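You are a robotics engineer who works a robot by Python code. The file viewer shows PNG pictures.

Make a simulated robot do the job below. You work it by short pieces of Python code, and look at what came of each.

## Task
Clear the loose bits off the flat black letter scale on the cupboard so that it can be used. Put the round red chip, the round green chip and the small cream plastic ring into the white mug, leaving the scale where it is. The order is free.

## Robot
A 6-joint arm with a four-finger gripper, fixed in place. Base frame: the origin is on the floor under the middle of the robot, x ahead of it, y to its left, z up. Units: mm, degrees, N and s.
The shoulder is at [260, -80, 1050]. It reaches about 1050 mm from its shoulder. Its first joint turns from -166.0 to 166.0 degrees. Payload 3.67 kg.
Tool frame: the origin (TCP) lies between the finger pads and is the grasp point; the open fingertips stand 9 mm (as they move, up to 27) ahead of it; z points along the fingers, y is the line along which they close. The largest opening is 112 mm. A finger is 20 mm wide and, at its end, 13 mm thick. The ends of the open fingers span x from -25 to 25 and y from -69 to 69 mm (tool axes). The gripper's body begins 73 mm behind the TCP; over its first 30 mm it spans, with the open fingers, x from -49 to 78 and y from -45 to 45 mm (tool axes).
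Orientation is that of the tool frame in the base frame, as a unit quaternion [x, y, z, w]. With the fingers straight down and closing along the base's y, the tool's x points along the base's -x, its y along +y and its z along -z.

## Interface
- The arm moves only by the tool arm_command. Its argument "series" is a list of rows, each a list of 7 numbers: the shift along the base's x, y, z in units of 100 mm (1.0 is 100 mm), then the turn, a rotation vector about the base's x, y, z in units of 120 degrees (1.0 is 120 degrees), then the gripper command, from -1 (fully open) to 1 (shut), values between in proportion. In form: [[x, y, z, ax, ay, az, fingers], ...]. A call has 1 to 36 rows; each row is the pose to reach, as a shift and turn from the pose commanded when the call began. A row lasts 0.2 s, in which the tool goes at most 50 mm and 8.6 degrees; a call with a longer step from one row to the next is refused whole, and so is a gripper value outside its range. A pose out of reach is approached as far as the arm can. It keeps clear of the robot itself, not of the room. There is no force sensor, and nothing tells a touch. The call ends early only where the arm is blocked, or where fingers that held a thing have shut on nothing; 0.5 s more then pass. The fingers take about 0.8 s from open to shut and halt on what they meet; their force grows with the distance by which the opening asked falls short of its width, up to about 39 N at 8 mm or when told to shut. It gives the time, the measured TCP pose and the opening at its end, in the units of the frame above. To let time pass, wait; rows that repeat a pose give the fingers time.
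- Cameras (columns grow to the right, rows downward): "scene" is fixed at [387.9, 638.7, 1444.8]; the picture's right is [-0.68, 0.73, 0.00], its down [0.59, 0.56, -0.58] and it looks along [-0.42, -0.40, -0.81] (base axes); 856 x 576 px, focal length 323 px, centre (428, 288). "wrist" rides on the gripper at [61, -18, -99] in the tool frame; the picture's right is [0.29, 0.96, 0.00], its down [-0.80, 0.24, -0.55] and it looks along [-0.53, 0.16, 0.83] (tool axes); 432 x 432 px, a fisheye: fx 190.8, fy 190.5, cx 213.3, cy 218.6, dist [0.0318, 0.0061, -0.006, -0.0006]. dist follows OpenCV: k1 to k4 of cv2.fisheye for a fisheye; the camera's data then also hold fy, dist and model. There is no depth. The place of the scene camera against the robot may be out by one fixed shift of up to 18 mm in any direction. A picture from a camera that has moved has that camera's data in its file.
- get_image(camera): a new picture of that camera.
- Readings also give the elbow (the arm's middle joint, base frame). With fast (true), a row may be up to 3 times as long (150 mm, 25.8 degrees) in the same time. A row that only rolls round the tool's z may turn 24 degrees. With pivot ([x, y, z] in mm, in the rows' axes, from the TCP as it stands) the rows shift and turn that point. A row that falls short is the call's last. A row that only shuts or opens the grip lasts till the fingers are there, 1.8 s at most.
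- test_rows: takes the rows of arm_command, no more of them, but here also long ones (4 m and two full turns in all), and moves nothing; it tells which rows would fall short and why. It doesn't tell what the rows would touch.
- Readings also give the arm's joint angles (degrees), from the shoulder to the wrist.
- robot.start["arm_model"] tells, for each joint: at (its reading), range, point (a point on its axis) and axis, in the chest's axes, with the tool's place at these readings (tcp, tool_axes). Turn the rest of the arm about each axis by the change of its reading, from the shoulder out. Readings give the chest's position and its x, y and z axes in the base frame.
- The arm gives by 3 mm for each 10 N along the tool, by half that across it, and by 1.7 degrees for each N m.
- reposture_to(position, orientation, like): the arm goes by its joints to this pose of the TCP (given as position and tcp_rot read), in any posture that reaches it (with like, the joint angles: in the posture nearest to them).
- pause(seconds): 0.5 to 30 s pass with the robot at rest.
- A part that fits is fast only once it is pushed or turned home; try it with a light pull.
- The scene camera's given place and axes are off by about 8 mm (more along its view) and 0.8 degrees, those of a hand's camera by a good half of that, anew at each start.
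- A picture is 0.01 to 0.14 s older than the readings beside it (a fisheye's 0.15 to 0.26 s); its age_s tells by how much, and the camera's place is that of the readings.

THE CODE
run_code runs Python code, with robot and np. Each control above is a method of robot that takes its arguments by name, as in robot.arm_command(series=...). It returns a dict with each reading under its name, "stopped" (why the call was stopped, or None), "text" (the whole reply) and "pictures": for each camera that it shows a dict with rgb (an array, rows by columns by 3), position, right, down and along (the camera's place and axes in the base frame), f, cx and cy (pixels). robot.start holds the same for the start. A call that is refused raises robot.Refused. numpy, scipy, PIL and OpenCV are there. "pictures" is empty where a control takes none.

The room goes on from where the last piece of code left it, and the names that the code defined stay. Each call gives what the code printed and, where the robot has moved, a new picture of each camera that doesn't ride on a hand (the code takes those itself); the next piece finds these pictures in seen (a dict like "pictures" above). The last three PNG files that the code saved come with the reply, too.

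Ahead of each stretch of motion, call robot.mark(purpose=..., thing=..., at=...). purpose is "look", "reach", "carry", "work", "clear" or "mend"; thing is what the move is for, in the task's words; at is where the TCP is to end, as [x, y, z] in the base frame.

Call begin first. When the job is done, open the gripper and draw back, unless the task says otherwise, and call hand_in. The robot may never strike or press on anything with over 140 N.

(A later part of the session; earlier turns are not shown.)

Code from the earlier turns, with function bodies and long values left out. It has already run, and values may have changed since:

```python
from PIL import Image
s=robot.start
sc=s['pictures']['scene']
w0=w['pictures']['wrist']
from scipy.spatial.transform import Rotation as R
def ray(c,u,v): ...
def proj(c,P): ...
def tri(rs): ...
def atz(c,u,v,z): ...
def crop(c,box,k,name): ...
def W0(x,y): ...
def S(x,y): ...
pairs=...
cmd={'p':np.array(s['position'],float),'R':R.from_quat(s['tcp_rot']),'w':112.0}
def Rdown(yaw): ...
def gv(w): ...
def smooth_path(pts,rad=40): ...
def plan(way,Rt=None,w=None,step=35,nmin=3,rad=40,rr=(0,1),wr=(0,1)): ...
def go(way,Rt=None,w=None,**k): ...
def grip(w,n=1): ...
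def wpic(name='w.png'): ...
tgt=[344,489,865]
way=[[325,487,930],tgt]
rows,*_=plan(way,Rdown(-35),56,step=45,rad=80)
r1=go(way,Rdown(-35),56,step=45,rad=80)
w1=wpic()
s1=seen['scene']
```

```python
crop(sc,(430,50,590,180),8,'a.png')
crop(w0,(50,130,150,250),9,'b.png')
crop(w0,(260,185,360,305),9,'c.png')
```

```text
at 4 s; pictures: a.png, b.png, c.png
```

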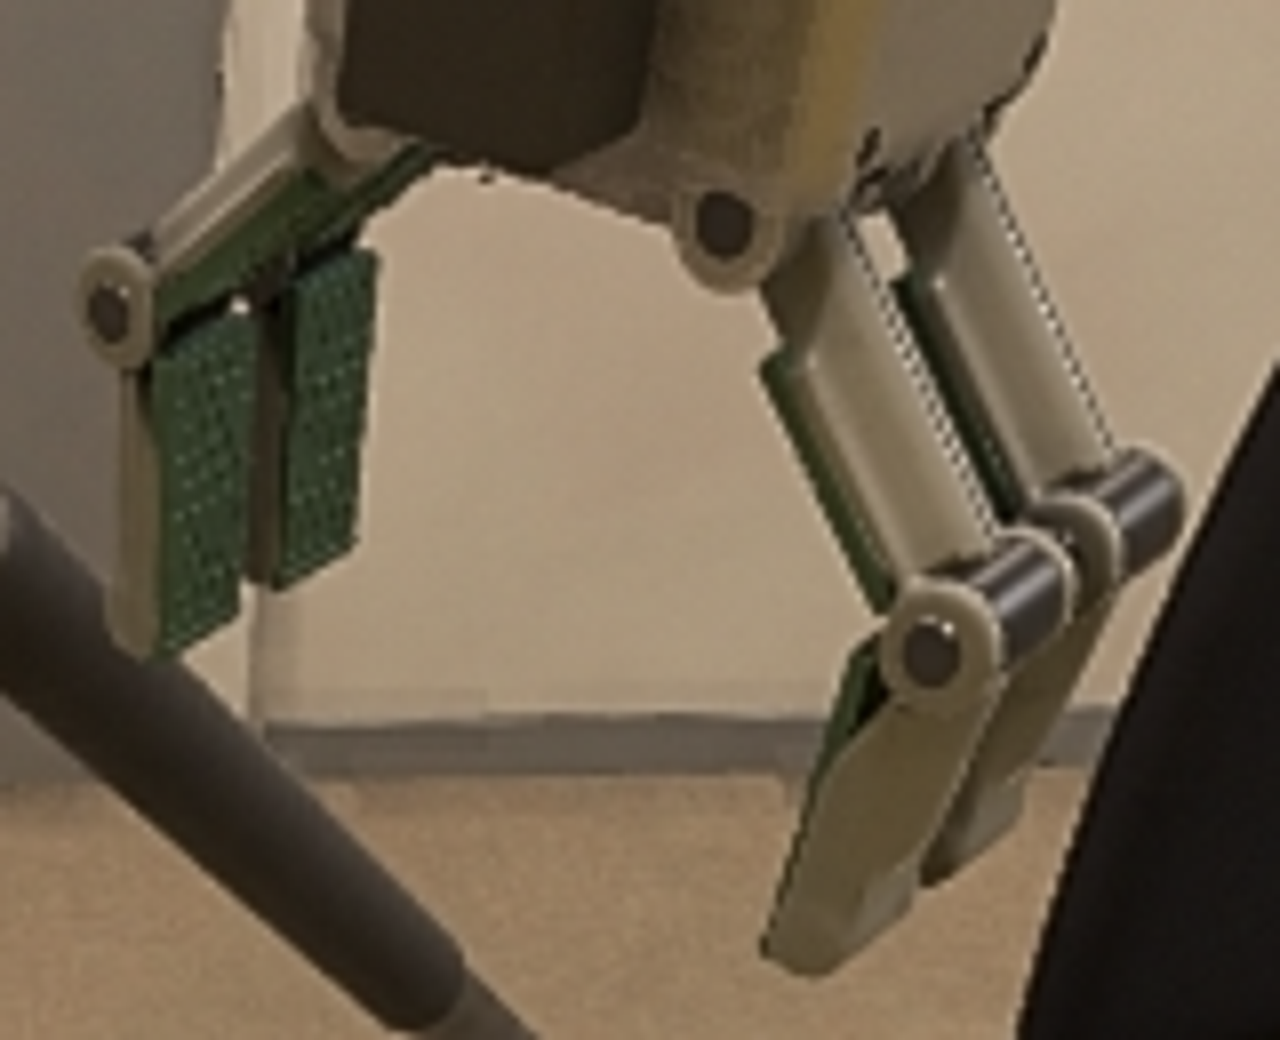

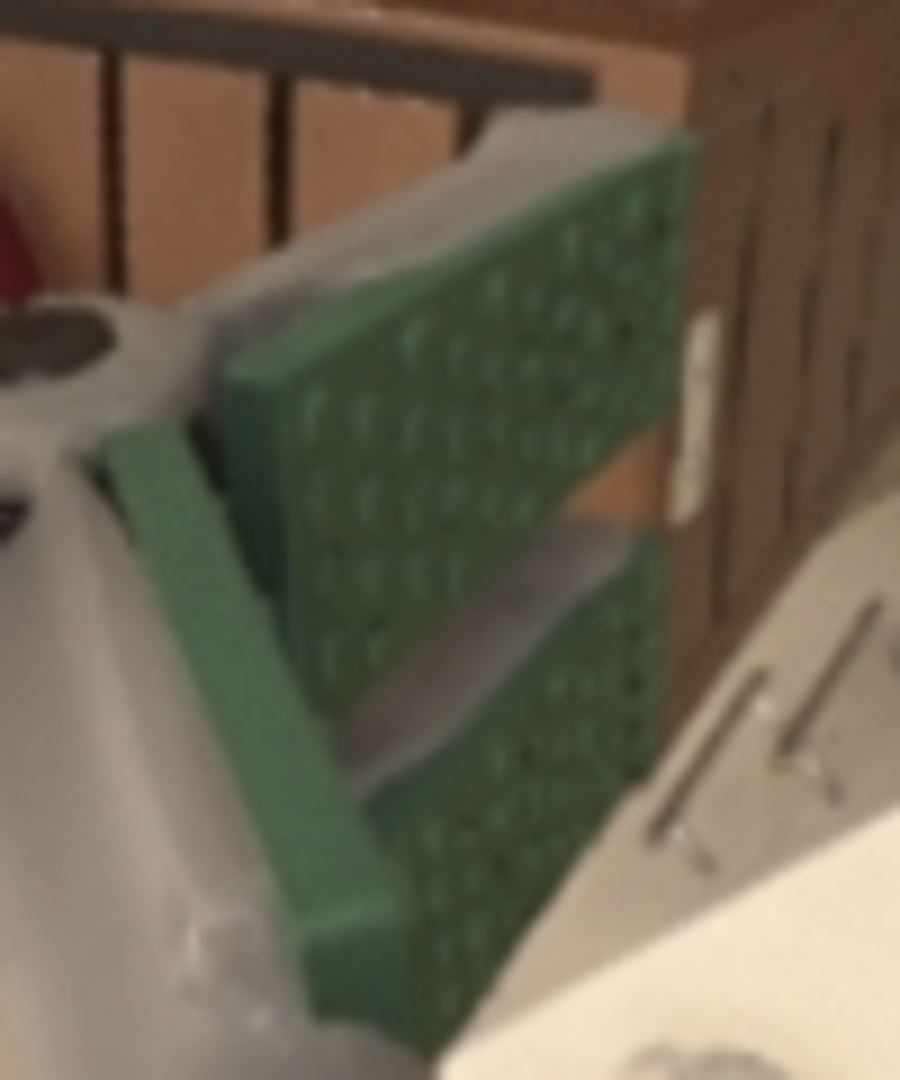

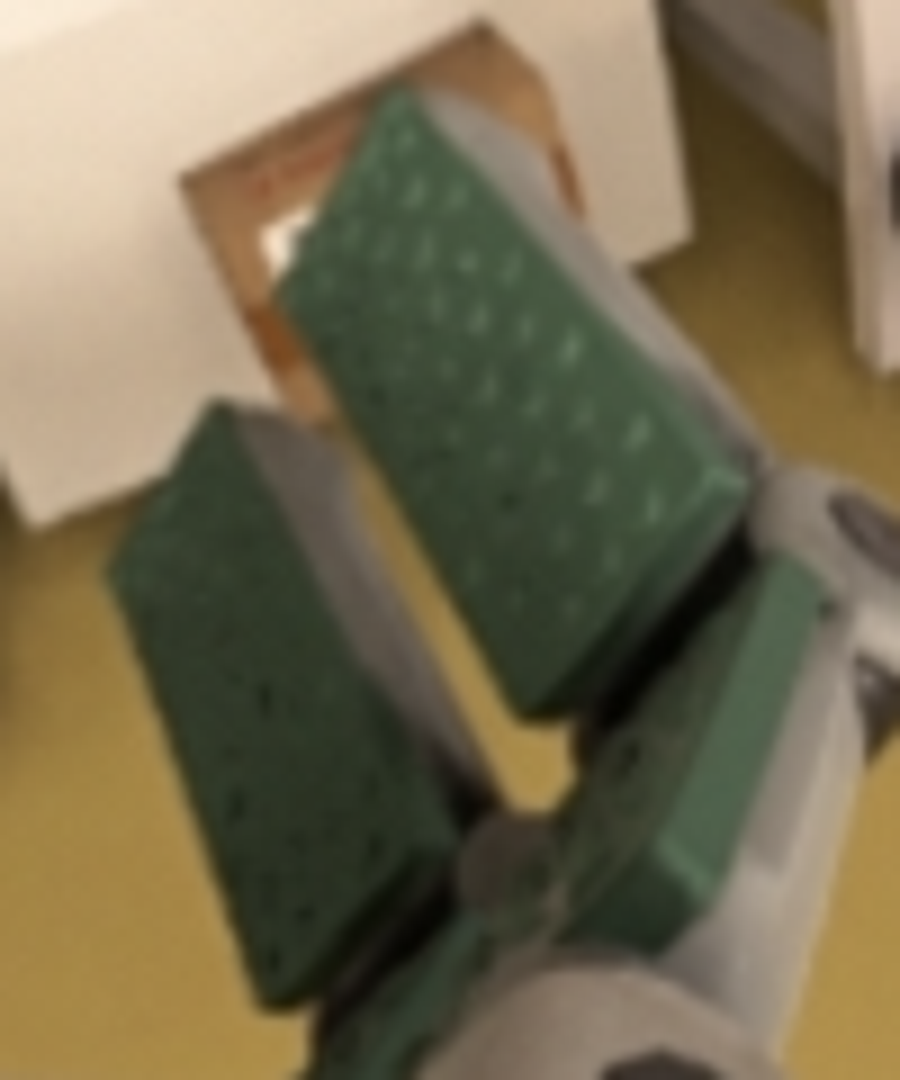

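```python
from scipy.optimize import least_squares
def C(x0,y0,k): return lambda x,y:(x0+x/k-.5,y0+y/k-.5)
A1=C(190,70,9);B1=C(130,135,8);F1=C(0,0,3);F0=C(0,0,2);SF=C(430,50,8);L0=C(50,130,9);R0=C(260,185,9)
views={'s':(sc,None),'w0':(w0,s),'w1':(w1,r1)}
obs={k:{'w0':a,'s':b} for k,(a,b) in pairs.items() if k!='ink2'}
obs['green']['w1']=A1(308,882); obs['ring']['w1']=B1(607,770); obs['T']['w1']=A1(613,459); obs['corner']['w1']=A1(181,104)
obs['d1']['w1']=A1(673,659);obs['d2']['w1']=A1(815,529);obs['d3']['w1']=A1(1076,861);obs['d4']['w1']=A1(944,977)
obs['p1']={'s':(470.5,398.5),'w0':F0(470,298),'w1':F1(645,68)}
obs['p2']={'s':(474.5,494.5),'w0':F0(504,387),'w1':A1(1100,155)}
obs['p3']={'s':(610.5,500.5),'w0':F0(630,338)}
obs['c1']={'s':(442.7,381),'w0':F0(424,293),'w1':F1(518,132)}
obs['c2']={'s':(600.5,377),'w0':F0(620,205)}
obs['c3']={'w0':W0(1270,688),'w1':F1(1195,675)}
obs['c4']={'w0':W0(1312,514),'w1':F1(1132,543)}
# fingertip corners: (view, reading, x, side, pixel)
fobs=[('w0',s,25,-1,L0(696,138)),('w0',s,5,-1,L0(674,420)),('w0',s,-5,-1,L0(668,535)),
('w0',s,25,1,R0(392,84)),('w0',s,5,1,R0(275,294)),('w0',s,-5,1,R0(212,398)),('w0',s,-25,1,R0(103,574)),
('w1',r1,25,-1,B1(386,108)),('w1',r1,25,1,B1(1038,293)),('w1',r1,5,1,B1(953,490)),('w1',r1,-5,1,B1(913,583)),('w1',r1,-25,1,B1(838,750)),
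('s',s,25,-1,SF(160,663)),('s',s,5,-1,SF(238,615)),('s',s,-5,-1,SF(280,592)),('s',s,-25,-1,SF(356,548)),('s',s,25,1,SF(760,950))]
def corr(c,rd,x):
    c=dict(c)
    if rd is None:
        dR=R.from_rotvec(x[3:6],degrees=True); dp=x[0:3]
    else:
        Rt=R.from_quat(rd['tcp_rot']); dR=R.from_rotvec(Rt.apply(x[9:12]),degrees=True); dp=Rt.apply(x[6:9])
    c['position']=c['position']+dp
    for k in('right','down','along'): c[k]=dR.apply(c[k])
    return c
def solve():
    names=list(obs); ops=sorted({f[1]['opening'] for f in fobs})
    P0=[tri([ray(views[v][0],*p) for v,p in obs[n].items()])[0] for n in names]
    x0=np.r_[np.zeros(12),[20]*len(ops),np.ravel(P0)]
    def res(x,show=False):
        cs={v:corr(c,rd,x) for v,(c,rd) in views.items()}
        r=[x[0:3]/11,x[3:6]/0.6,x[6:9]/3,x[9:12]/0.35]
        tz=dict(zip(ops,x[12:12+len(ops)])); r.append([(tz[112.0]-9)/0.5])
        P=dict(zip(names,x[12+len(ops):].reshape(-1,3)))
        for n in names:
            for v,p in obs[n].items():
                e=proj(cs[v],P[n])-p; r.append(e/0.5)
                if show and abs(e).max()>0.7: print('res',n,v,e.round(1))
        for v,rd,fx,sd,p in fobs:
            Q=np.array(rd['position'])+R.from_quat(rd['tcp_rot']).apply([fx,sd*rd['opening']/2,tz[rd['opening']]])
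            e=proj(cs[v],Q)-p; r.append(e/0.8)
            if show and abs(e).max()>0.7: print('fres',v,fx,sd,e.round(1))
        zs=np.array([P[k][2] for k in('d1','d2','d3','d4')]); r.append((zs-zs.mean())/0.3)
        return np.concatenate(r)
    o=least_squares(res,x0,loss='soft_l1'); x=o.x; res(x,True)
    sd=np.sqrt(np.diag(np.linalg.inv(o.jac.T@o.jac)))
    print('scene',x[:6].round(2),'wrist',x[6:12].round(2),'tips',dict(zip(ops,x[12:12+len(ops)].round(1))))
    P=dict(zip(names,x[12+len(ops):].reshape(-1,3)))
    for n,e in zip(names,sd[12+len(ops):].reshape(-1,3)): print(n,P[n].round(1),e.round(1))
    return x,P
X,PT=solve()
```

```text
res p1 w0 [-1.  -0.1]
res c2 w0 [ 0.7 -0.1]
fres w0 -5 -1 [-0.5  0.7]
fres w0 25 1 [-1.9 -0.5]
fres w0 5 1 [-2.4  0.5]
fres w0 -5 1 [-1.8  0. ]
fres w0 -25 1 [-1.7  0.2]
fres w1 25 -1 [ 2.1 -0.1]
fres w1 25 1 [ 1.3 -0.2]
fres w1 5 1 [1.3 0.1]
fres w1 -5 1 [ 1.3 -0.1]
fres w1 -25 1 [ 1.5 -0.3]
fres s 25 -1 [ 19.6 -11.5]
fres s -5 -1 [-9.6  6. ]
fres s -25 -1 [-29.   17.5]
fres s 25 1 [ 15.9 -16.2]
scene [ 5.690e+00  2.396e+01 -3.240e+00 -4.800e-01 -3.000e-01  1.000e-02] wrist [-3.73  3.66  4.25 -0.16 -0.42  0.41] tips {55.4: np.float64(24.8), 112.0: np.float64(8.9)}
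green [356.2 498.7 756.4] [1.1 0.7 3.4]
red [436.3 541.5 755.9] [1.4 1.2 4. ]
ring [434.3 449.  755.8] [1.5 1.  2.7]
T [317.5 550.2 746.9] [0.8 0.8 3.1]
corner [259.6 514.6 725.8] [0.8 0.8 3.5]
d1 [344.8 551.8 745. ] [0.9 0.8 2.2]
d2 [332.8 573.9 745. ] [0.9 0.9 2.2]
d3 [387.3 603.4 745. ] [1.2 1.  2.2]
d4 [399.2 580.9 745.1] [1.2 1.  2.2]
ink1 [694.9 392.1 728.3] [3.6 2.6 5.8]
p1 [137.4 562.5 592.7] [1.6 1.4 3.7]
p2 [296.4 700.3 596.9] [1.3 1.7 3.6]
p3 [ 98.9 926.6 586.1] [2.3 3.2 5.5]
c1 [152.5 479.8 595.1] [1.5 1.3 3.9]
c2 [-145.   781.3  591.4] [3.3 3.3 5.7]
c3 [574.3 829.  731.7] [5.9 6.1 5. ]
c4 [545.  873.7 594.2] [6.4 7.8 8.5]
at 4 s; pictures: none, as the robot has not moved
```

```python
fobs=[(v,rd,(-fx if v=='s' else fx),sd,p) for v,rd,fx,sd,p in fobs]
X,PT=solve()
```

```text
res p1 w0 [-1.  -0.1]
fres w0 -5 -1 [-0.5  0.7]
fres w0 25 1 [-1.6 -0.4]
fres w0 5 1 [-2.1  0.6]
fres w0 -5 1 [-1.5  0.1]
fres w0 -25 1 [-1.4  0.3]
fres w1 25 -1 [ 2.3 -0.2]
fres w1 25 1 [ 1.6 -0.2]
fres w1 5 1 [1.6 0.1]
fres w1 -5 1 [ 1.6 -0.1]
fres w1 -25 1 [ 1.7 -0.3]
scene [ 4.03 13.84 -7.92  0.16 -0.31  0.12] wrist [-3.78  3.55  4.51 -0.15 -0.48  0.4 ] tips {55.4: np.float64(24.8), 112.0: np.float64(8.9)}
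green [355.5 498.5 758.9] [1.  0.7 3.2]
red [434.4 540.8 759.2] [1.4 1.2 3.9]
ring [432.7 449.4 758.1] [1.4 1.  2.5]
T [317.2 549.3 749.8] [0.8 0.8 3. ]
corner [259.9 514.2 727.5] [0.8 0.7 3.4]
d1 [344.1 550.9 747.9] [0.8 0.8 2. ]
d2 [332.2 572.7 747.9] [0.8 0.8 2. ]
d3 [386.  601.8 747.9] [1.1 1.  2. ]
d4 [397.8 579.6 748. ] [1.1 0.9 2. ]
ink1 [689.1 394.8 732.6] [3.2 2.2 5.3]
p1 [138.  562.  593.1] [1.6 1.4 3.7]
p2 [296.  699.  598.9] [1.4 1.7 3.5]
p3 [ 98.9 923.6 590.2] [2.2 3.1 5.4]
c1 [153.  479.6 595.1] [1.5 1.2 3.9]
c2 [-143.2  778.9  593.6] [3.2 3.1 5.5]
c3 [575.1 829.5 731. ] [5.8 6.  4.9]
c4 [545.5 873.7 593.7] [6.4 7.8 8.5]
at 4 s; pictures: none, as the robot has not moved
```

```python
robot.mark(purpose='reach',thing='round green chip',at=[355.5,498.5,778])
r2=go([[356.8,498.5,797]],w=48,step=25)
w2=wpic()
crop(w2,(140,140,290,270),9,'a.png')
crop(w2,(180,50,370,220),7,'b.png')
c2=corr(w2,r2,X)
for k in('green','ring','T','corner','d1','d2','d3','d4'): print(k,proj(c2,PT[k]).round(1))
```

```text
5 rows; stopped: None
clock: 5.8
position: [355.6, 498.4, 798.8]
tcp_rot: [0.303, 0.953, -0.001, 0.001]
opening: 47.7
joint angles: [-87.5, 45.3, 0.0, 99.3, -0.3, 35.5, 123.0]
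elbow: [271.7, 248.2, 1321.3]
joints allow a turn about the tool's z of: [50.0, -290.0]
chest position: [261.0, 1.8, 1048.9]
chest axes: [[1.0, 0.0, -0.0011], [0.0, 1.0, -0.0014], [0.0011, 0.0014, 1.0]]
green [212.9 184.6]
ring [192.5 263.2]
T [262.1 115.5]
corner [192.4  61.9]
d1 [271.7 148.1]
d2 [294.4 127.3]
d3 [330.9 179.2]
d4 [310.7 196.1]
at 6 s; pictures: scene, w.png, a.png, b.png
```

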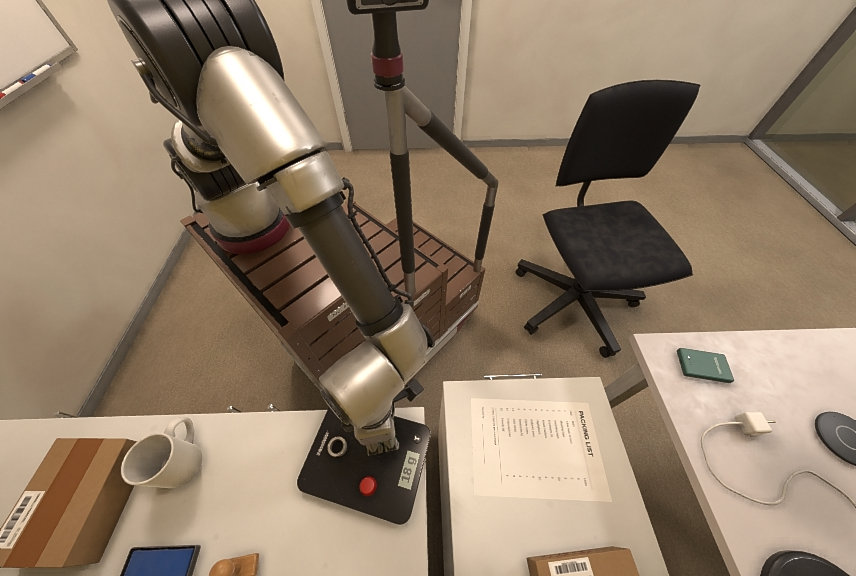

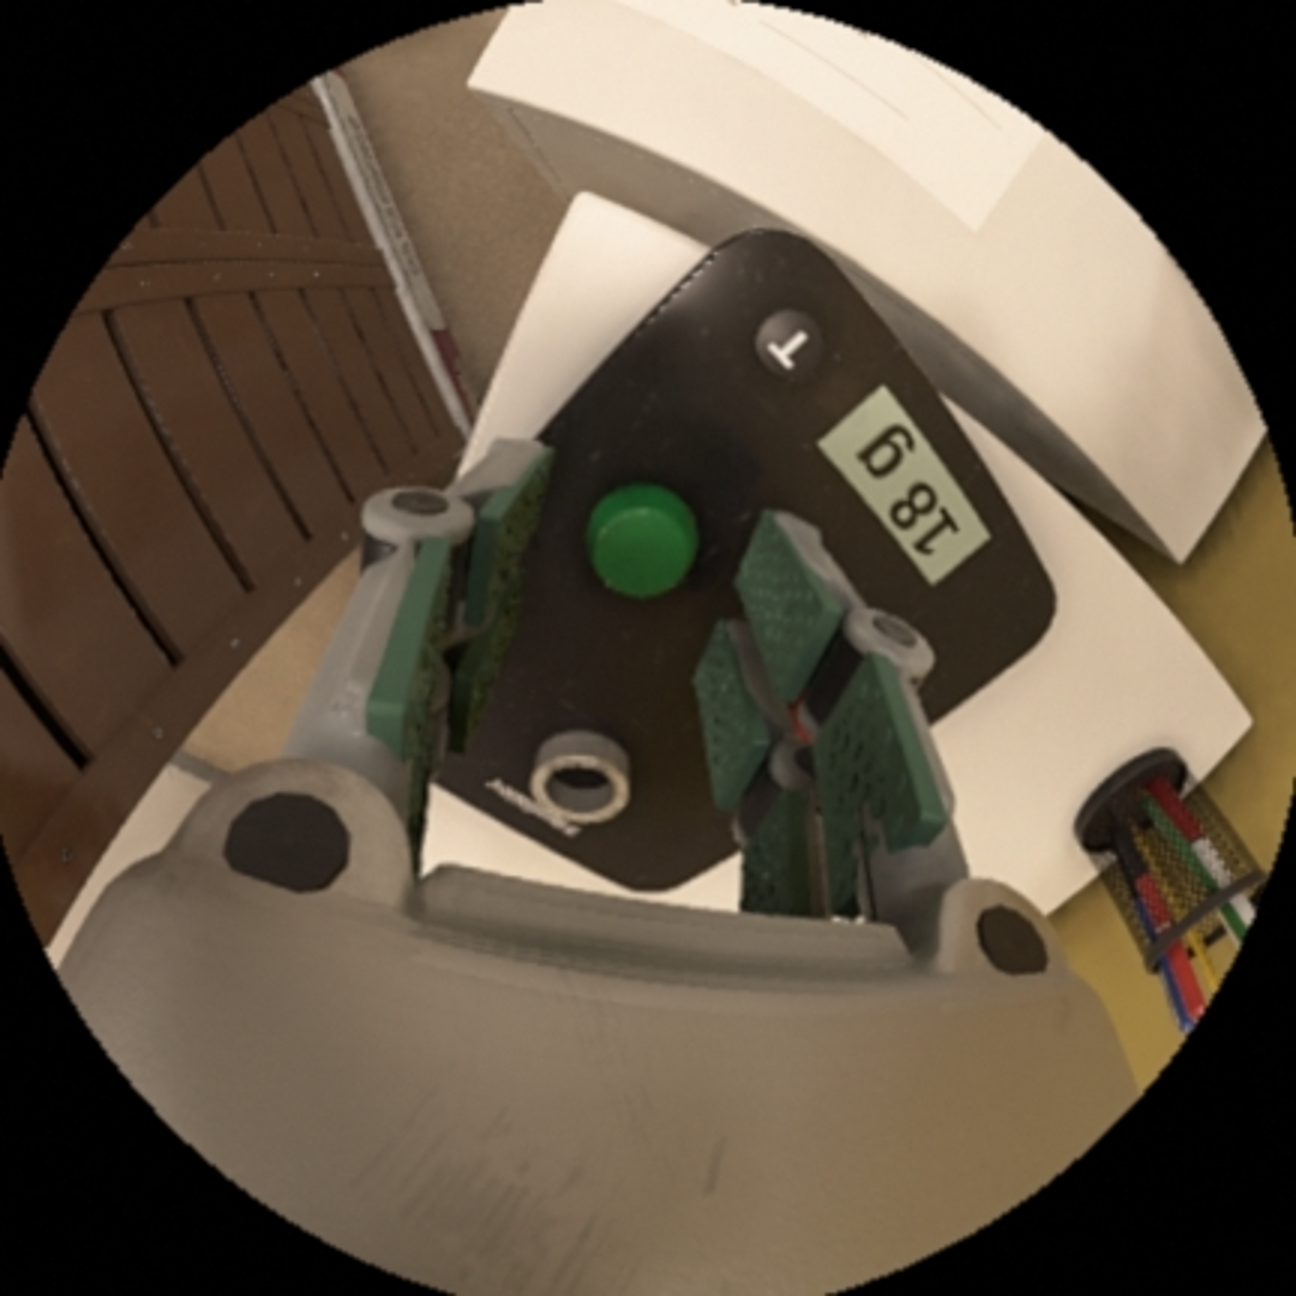

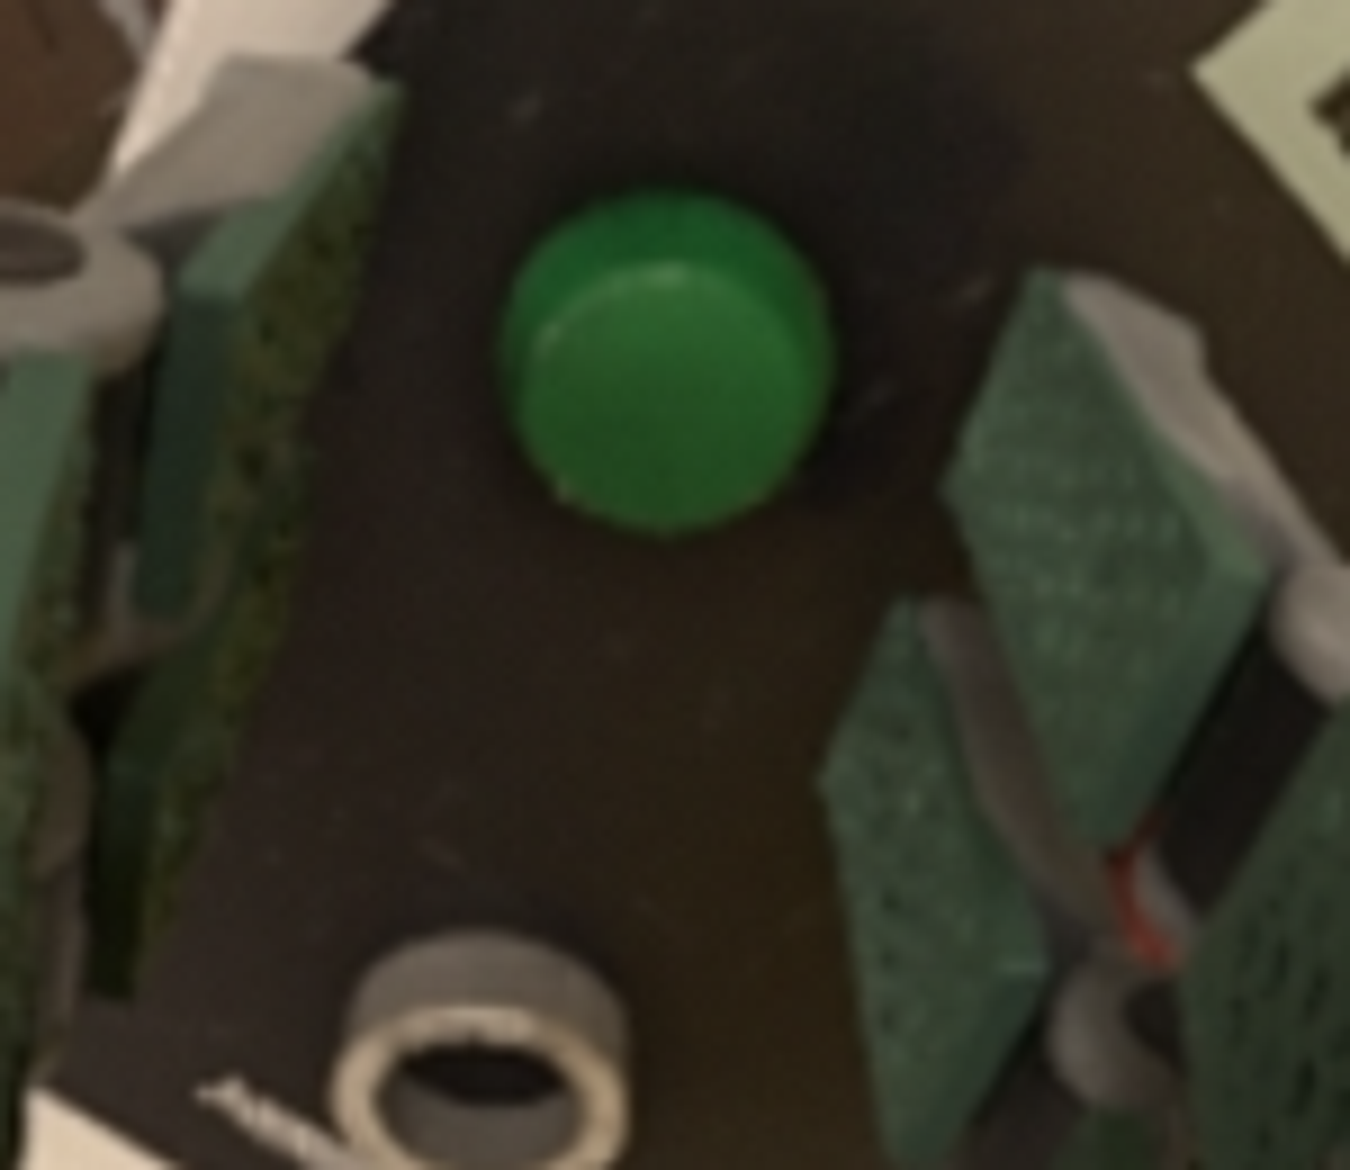

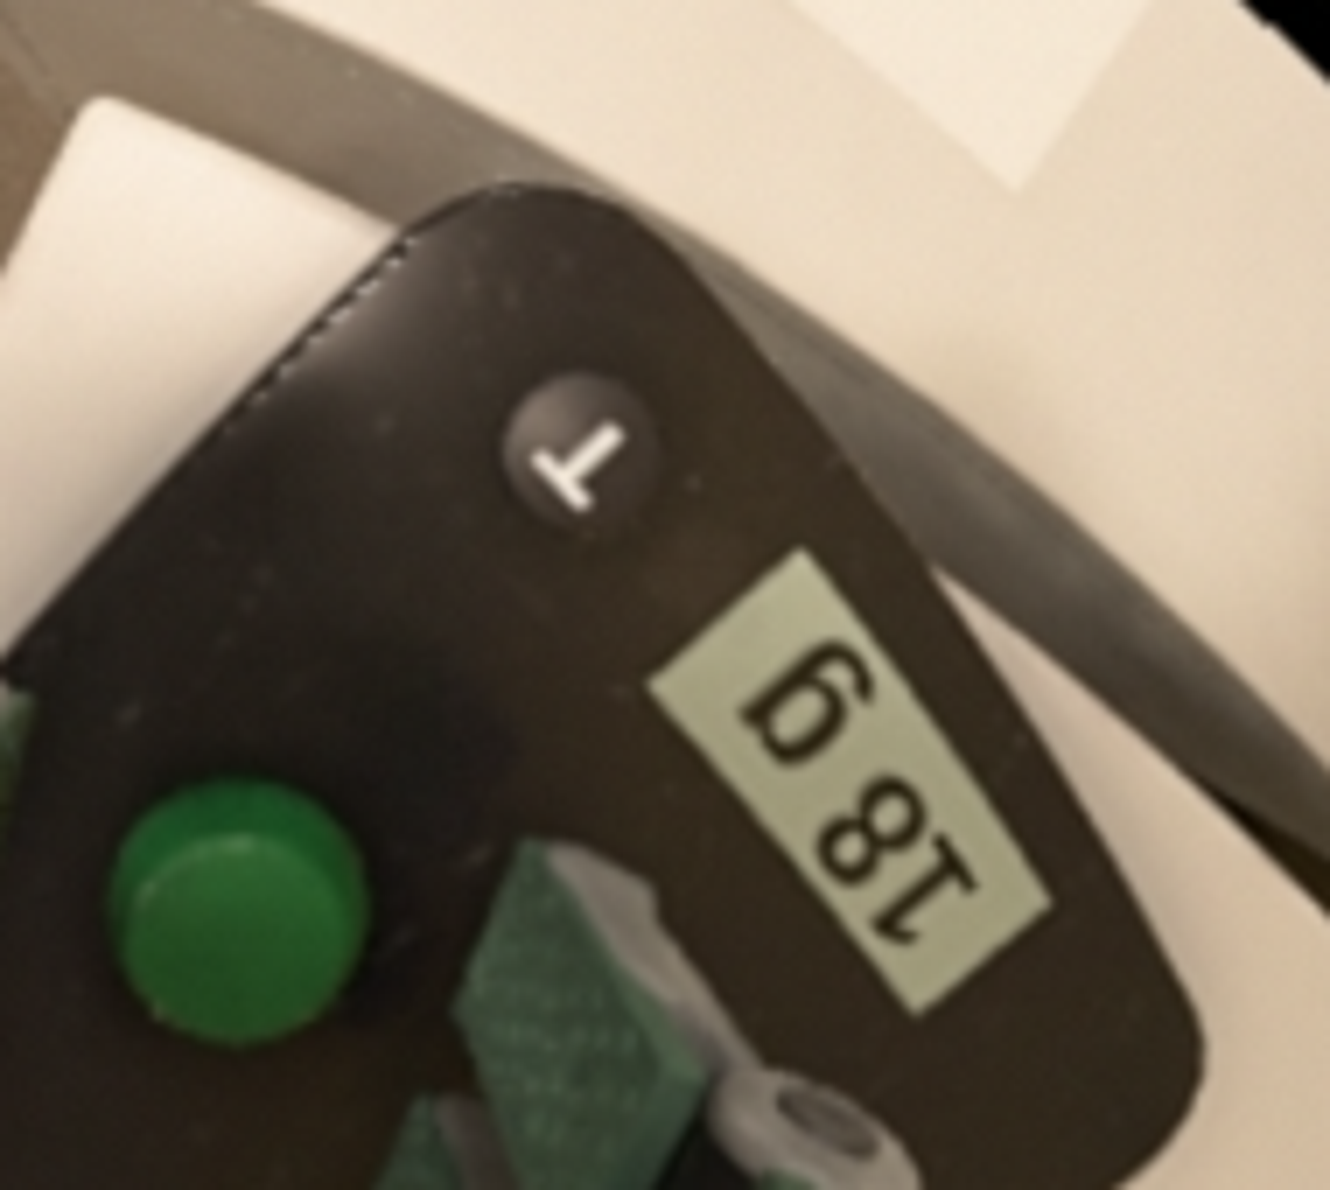

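```python
A2=C(140,140,9);B2=C(180,50,7)
views['w2']=(w2,r2)
for k,p in {'green':A2(664,398),'ring':F1(580,789),'T':B2(583,462),'corner':B2(93,90),'d1':B2(645,684),'d2':B2(803,545),'d3':B2(1054,906),'d4':B2(916,1018),'p2':B2(1017,193),'c1':F1(467,84),'c3':F1(1254,720),'c4':F1(1181,565)}.items(): obs[k]['w2']=p
fobs+=[('w2',r2,25,-1,A2(405,87)),('w2',r2,25,1,A2(1032,267)),('w2',r2,5,1,A2(940,490)),('w2',r2,-5,1,A2(897,596)),('w2',r2,-25,1,A2(816,783))]
def solve():
    names=list(obs); ops=sorted({f[1]['opening'] for f in fobs}); wv=[v for v in views if views[v][1] is not None]
    P0=[tri([ray(views[v][0],*p) for v,p in obs[n].items()])[0] for n in names]
    n1=12+3*len(ops); n2=n1+6*len(wv)
    x0=np.r_[np.zeros(12),[20,0,0]*len(ops),np.zeros(6*len(wv)),np.ravel(P0)]
    def res(x,show=False):
        cs0={v:corr(c,rd,x) for v,(c,rd) in views.items()}; cs=dict(cs0)
        r=[x[0:3]/11,x[3:6]/0.6,x[6:9]/3,x[9:12]/0.35]
        for v,e in zip(wv,x[n1:n2].reshape(-1,6)):
            cs[v]=corr(cs0[v],None,e); r+= [e[:3]/0.4,e[3:]/0.12]
        tz=dict(zip(ops,x[12:n1].reshape(-1,3))); r.append([(tz[112.0][0]-9)/0.5])
        for t in tz.values(): r.append(t[1:]/0.8)
        P=dict(zip(names,x[n2:].reshape(-1,3)))
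        for n in names:
            for v,p in obs[n].items():
                e=proj(cs[v],P[n])-p; r.append(e/0.35)
                if show and abs(e).max()>0.7: print('res',n,v,e.round(1))
        for v,rd,fx,sd,p in fobs:
            t=tz[rd['opening']]
            Q=np.array(rd['position'])+R.from_quat(rd['tcp_rot']).apply([fx,sd*(rd['opening']/2+t[1])+t[2],t[0]])
            e=proj(cs0[v],Q)-p; r.append(e/0.5)
            if show and abs(e).max()>0.7: print('fres',v,fx,sd,e.round(1))
        zs=np.array([P[k][2] for k in('d1','d2','d3','d4')]); r.append((zs-zs.mean())/0.3)
        zs=np.array([P[k][2] for k in('p1','p2','p3','c1','c2','c4')]); r.append((zs-zs.mean())/0.7)
        if show: return cs,tz,P
        return np.concatenate(r)
    o=least_squares(res,x0,loss='soft_l1'); x=o.x; cs,tz,P=res(x,True)
    sd=np.sqrt(np.diag(np.linalg.inv(o.jac.T@o.jac)))
    print('scene',x[:6].round(2),'wrist',x[6:12].round(2),'tips',{k:v.round(1) for k,v in tz.items()})
    for n,e in zip(names,sd[n2:].reshape(-1,3)): print(n,P[n].round(1),e.round(1))
    return x,P,cs
X,PT,CS=solve()
zs=PT['d1'][2]
for nm,pp,z in (('green base',[A2(498,355),A2(835,355),A2(668,187)],zs),('green top',[A2(517,398),A2(811,398),A2(668,260),A2(662,536)],PT['green'][2]),('ring top',[A2(331,1095),A2(631,1110),A2(480,1005)],PT['ring'][2]),('ring base',[A2(490,927)],zs)):
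    print(nm,[(atz(CS['w2'],*p,z).round(1), np.linalg.norm((atz(CS['w2'],*p,z)-PT[nm.split()[0]])[:2]).round(1)) for p in pp])
```

```text
res p1 w0 [-1.1  0.1]
res p2 s [-0.1  0.9]
scene [ 6.52 16.65 -7.56  0.06 -0.21  0.07] wrist [-3.91  4.61  4.2  -0.18 -0.45  0.48] tips {47.7: array([26.6,  0.2, -1.1]), 55.4: array([23.2, -0.2, -0.3]), 112.0: array([8.9, 0.6, 1.7])}
green [356.5 499.4 757.1] [1.  0.8 1.9]
red [435.7 542.  758.2] [1.1 1.1 2.7]
ring [433.8 450.1 757.1] [1.1 0.9 1.5]
T [318.1 550.6 749. ] [0.8 0.9 2. ]
corner [260.7 515.2 726.2] [0.9 0.8 2.2]
d1 [345.  552.2 746.3] [0.8 0.8 1.3]
d2 [333.4 574.1 746.3] [0.8 0.9 1.3]
d3 [387.5 603.  746.3] [1.  1.  1.3]
d4 [398.9 581.  746.4] [1.  0.9 1.3]
ink1 [690.8 395.4 731.3] [2.5 1.8 3.7]
p1 [138.9 563.3 594.4] [1.2 1.3 2.1]
p2 [297.2 701.8 594.9] [1.3 1.4 2.1]
p3 [101.2 923.9 594.4] [1.6 2.1 2.1]
c1 [153.4 481.1 594.5] [1.2 1.1 2. ]
c2 [-142.3  780.7  594.5] [1.8 2.3 2.1]
c3 [578.4 833.2 728.3] [3.8 3.9 3. ]
c4 [546.  873.7 594.5] [2.6 2.6 2.1]
green base [(array([351.8, 484.8, 746.3]), np.float64(15.4)), (array([361.9, 514.3, 746.3]), np.float64(15.8)), (array([341.6, 504.9, 746.3]), np.float64(15.9))]
green top [(array([352.3, 487.4, 757.1]), np.float64(12.8)), (array([360.5, 511.5, 757.1]), np.float64(12.7)), (array([344.6, 503.8, 757.1]), np.float64(12.7)), (array([369.3, 494.8, 757.1]), np.float64(13.6))]
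ring top [(array([426.7, 433.9, 757.1]), np.float64(17.7)), (array([439.9, 466.7, 757.1]), np.float64(17.7)), (array([418.4, 456.6, 757.1]), np.float64(16.8))]
ring base [(array([416.5, 457.6, 746.3]), np.float64(18.9))]
at 6 s; pictures: none, as the robot has not moved
```

```python
robot.mark(purpose='reach',thing='round green chip',at=[356.4,499.4,775.3])
r3=go([[357.4,499.5,774.0]],step=15)
r4=grip(23)
w4=wpic()
crop(w4,(140,130,350,270),6,'a.png')
```

```text
3 rows; stopped: None
clock: 6.9
position: [356.1, 498.6, 775.8]
tcp_rot: [0.303, 0.953, -0.001, 0.001]
opening: 47.7
joint angles: [-87.5, 47.6, 0.0, 98.9, -0.3, 33.5, 122.9]
elbow: [275.1, 258.8, 1307.7]
joints allow a turn about the tool's z of: [50.0, -290.0]
chest position: [261.0, 1.8, 1049.0]
chest axes: [[1.0, 0.0, -0.0011], [0.0, 1.0, -0.0014], [0.0011, 0.0014, 1.0]]
stopped: None
clock: 7.6
position: [356.2, 498.7, 776.2]
tcp_rot: [0.303, 0.953, -0.001, 0.0]
opening: 26.9
joint angles: [-87.4, 47.6, 0.0, 98.8, -0.2, 33.6, 122.8]
elbow: [275.1, 258.8, 1307.7]
joints allow a turn about the tool's z of: [50.0, -290.0]
chest position: [260.9, 1.8, 1049.0]
chest axes: [[1.0, 0.0, -0.0011], [0.0, 1.0, -0.0014], [0.0011, 0.0014, 1.0]]
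at 8 s; pictures: scene, w.png, a.png
```

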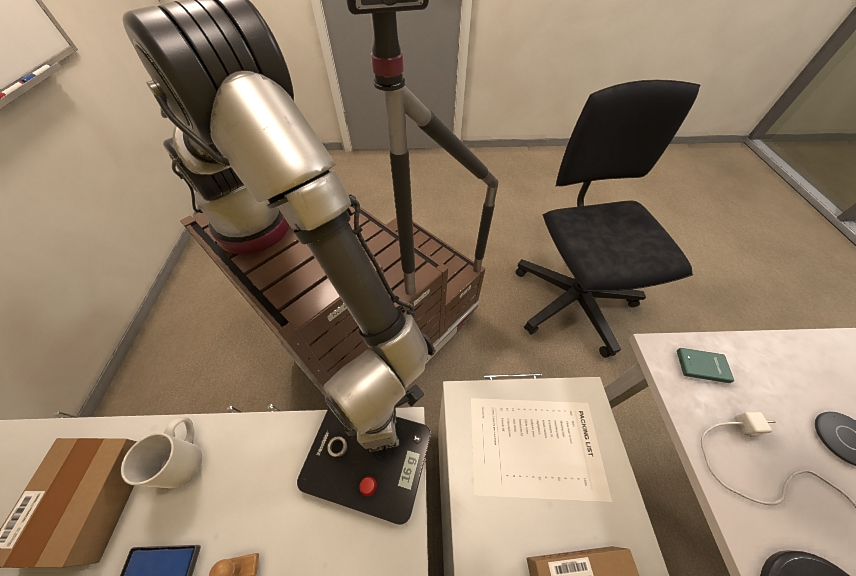

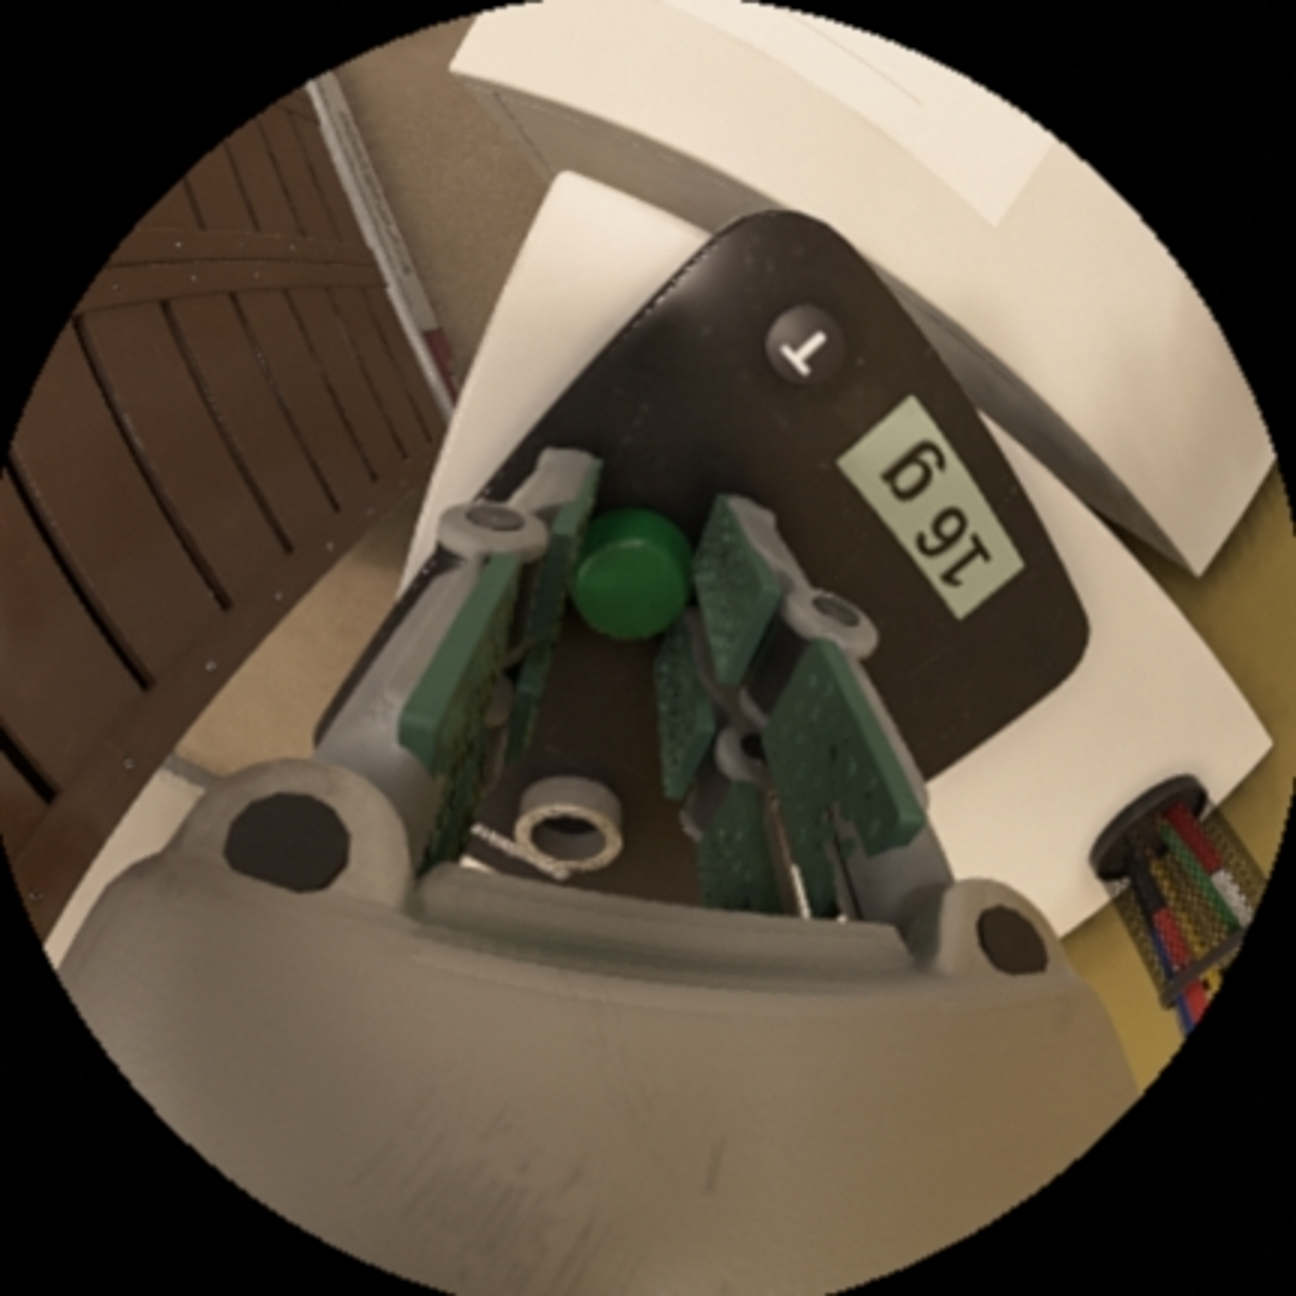

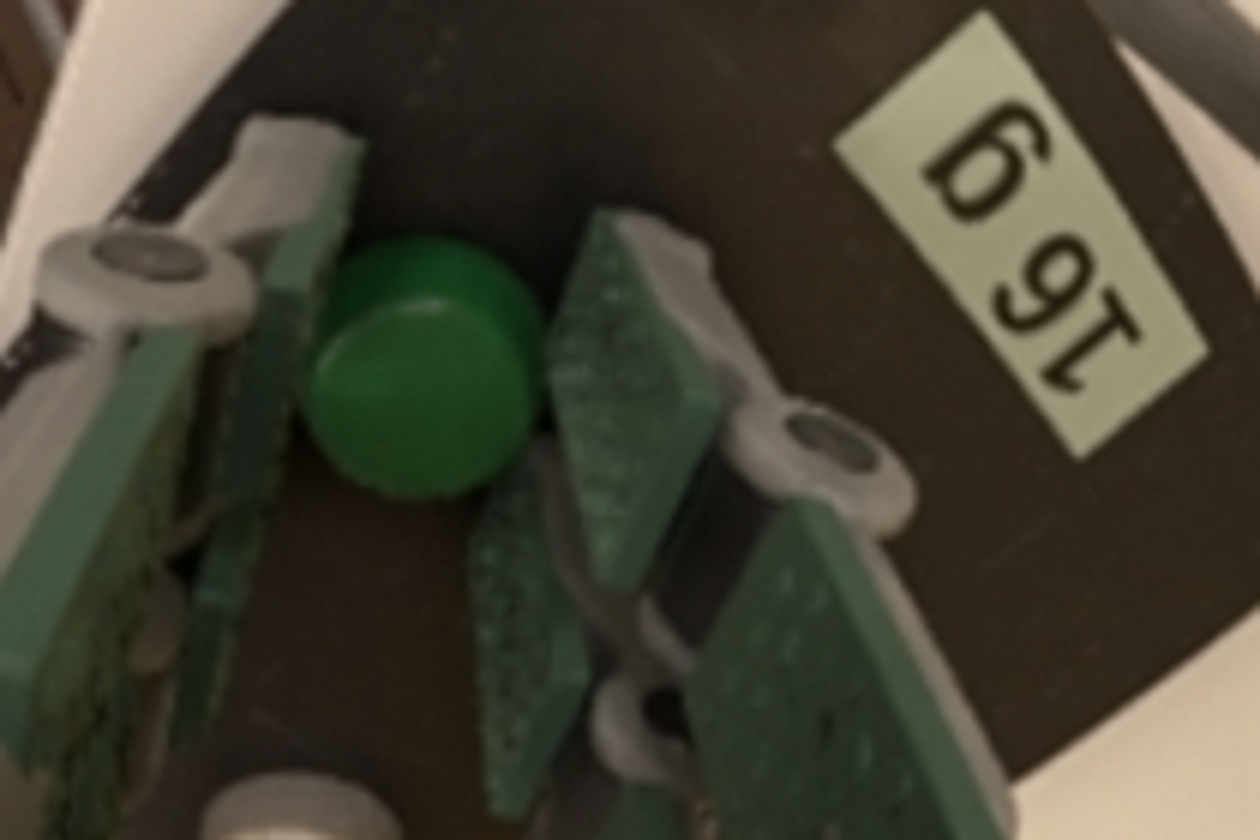

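```python
M=C(105,405,10)
rim=[M(*p) for p in [(540,284),(620,297),(670,345),(688,420),(675,500),(620,605),(530,705),(420,772),(310,803),(230,785),(175,715),(160,630),(185,540),(250,440),(340,360),(440,305)]]
def circ(P):
    P=np.array(P)[:,:2]; A=np.c_[2*P,np.ones(len(P))]; b=(P**2).sum(1); q=np.linalg.lstsq(A,b,rcond=None)[0]
    r=np.sqrt(q[2]+q[0]**2+q[1]**2); return q[:2].round(1),r.round(1),np.std(np.linalg.norm(P-q[:2],axis=1)).round(2)
for z in (800,810,820,830,840): print(z,circ([atz(CS['s'],*p,z) for p in rim]))
base=[M(*p) for p in [(900,395),(950,445),(970,520),(962,610),(910,700),(830,770),(740,815),(670,828)]]
for z in (728,735,745): print('base',z,circ([atz(CS['s'],*p,z) for p in base]))
from PIL import ImageDraw
def overlay(c,box,k,circles,name):
    im=Image.fromarray(c['rgb']).crop(box).resize(((box[2]-box[0])*k,(box[3]-box[1])*k),Image.BICUBIC); d=ImageDraw.Draw(im)
    for (x,y,z,r),col in circles:
        for t in np.linspace(0,2*np.pi,60):
            u,v=(proj(c,[x+r*np.cos(t),y+r*np.sin(t),z])+.5-np.array(box[:2]))*k; d.ellipse([u-2,v-2,u+2,v+2],fill=col)
    im.save(name)
cc=[]
for z,col in((810,'red'),(825,'lime'),(840,'blue')):
    q,r,_=circ([atz(CS['s'],*p,z) for p in rim]); cc.append(((*q,z,r),col))
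overlay(CS['w0'],(100,230,160,290),16,cc,'a.png')
print('box',[atz(CS['s'],u,v,780).round() for u,v in((126,438),(58,438),(65,567))])
```

```text
800 (array([671.6, 234.6]), np.float64(41.2), np.float64(0.56))
810 (array([667.2, 241.2]), np.float64(40.6), np.float64(0.55))
820 (array([662.9, 247.8]), np.float64(39.9), np.float64(0.54))
830 (array([658.5, 254.4]), np.float64(39.3), np.float64(0.53))
840 (array([654.2, 261. ]), np.float64(38.6), np.float64(0.53))
base 728 (array([662.3, 248.5]), np.float64(37.2), np.float64(0.72))
base 735 (array([659.7, 252.6]), np.float64(36.9), np.float64(0.71))
base 745 (array([655.9, 258.3]), np.float64(36.4), np.float64(0.7))
box [array([695., 158., 780.]), array([783.,  64., 780.]), array([826., 288., 780.])]
at 8 s; pictures: a.png
```

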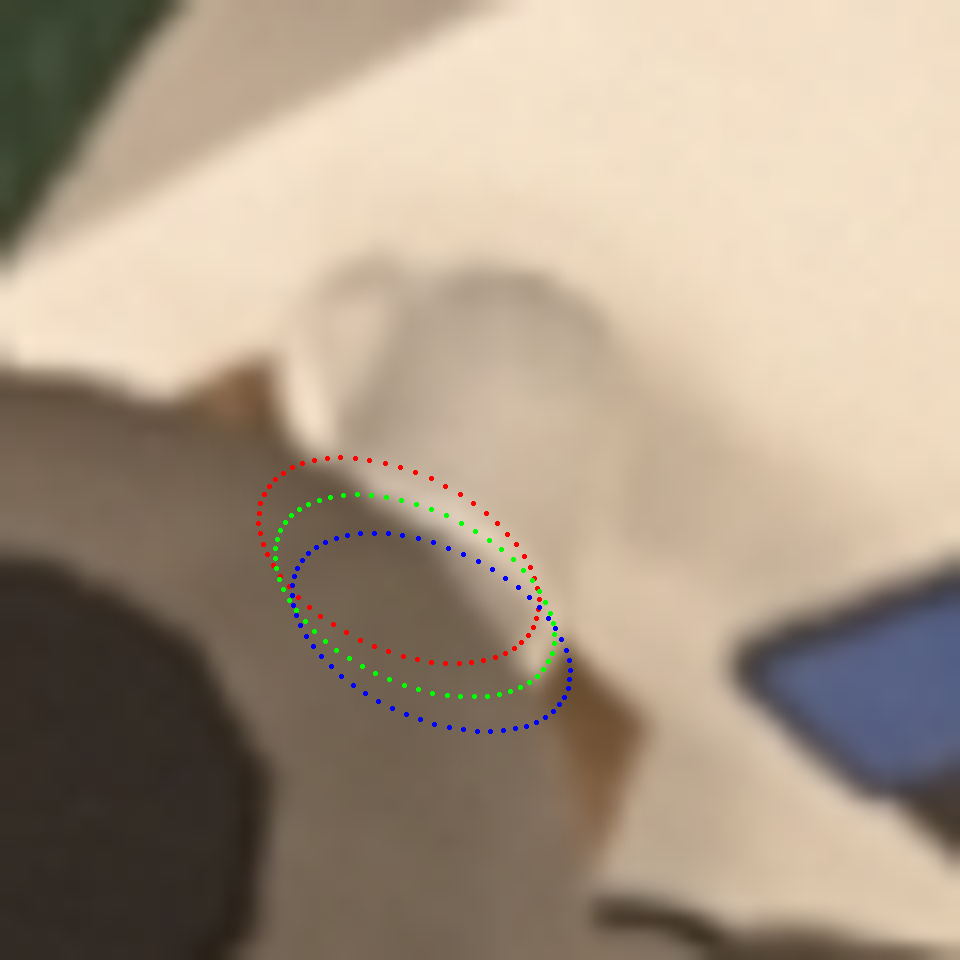

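```python
robot.mark(purpose='carry',thing='round green chip',at=[661.5,250,856])
r5=go([[357.4,499.5,865],[630,276,893],[662.5,250,868]],step=42,rad=55)
w5=wpic()
c5=corr(w5,r5,X)
overlay(c5,(130,120,300,280),7,[((661.5,250,823,40),'red')],'a.png')
```

```text
17 rows; stopped: None
clock: 11.4
position: [659.3, 249.4, 870.4]
tcp_rot: [0.301, 0.954, -0.002, -0.001]
opening: 26.9
joint angles: [-47.2, 32.1, 0.0, 111.8, -0.1, 36.3, 82.4]
elbow: [434.1, 109.7, 1387.9]
joints allow a turn about the tool's z of: [90.0, -250.0]
chest position: [262.6, 0.8, 1049.0]
chest axes: [[1.0, 0.0, -0.0015], [0.0, 1.0, -0.0007], [0.0015, 0.0007, 1.0]]
at 11 s; pictures: scene, w.png, a.png
```

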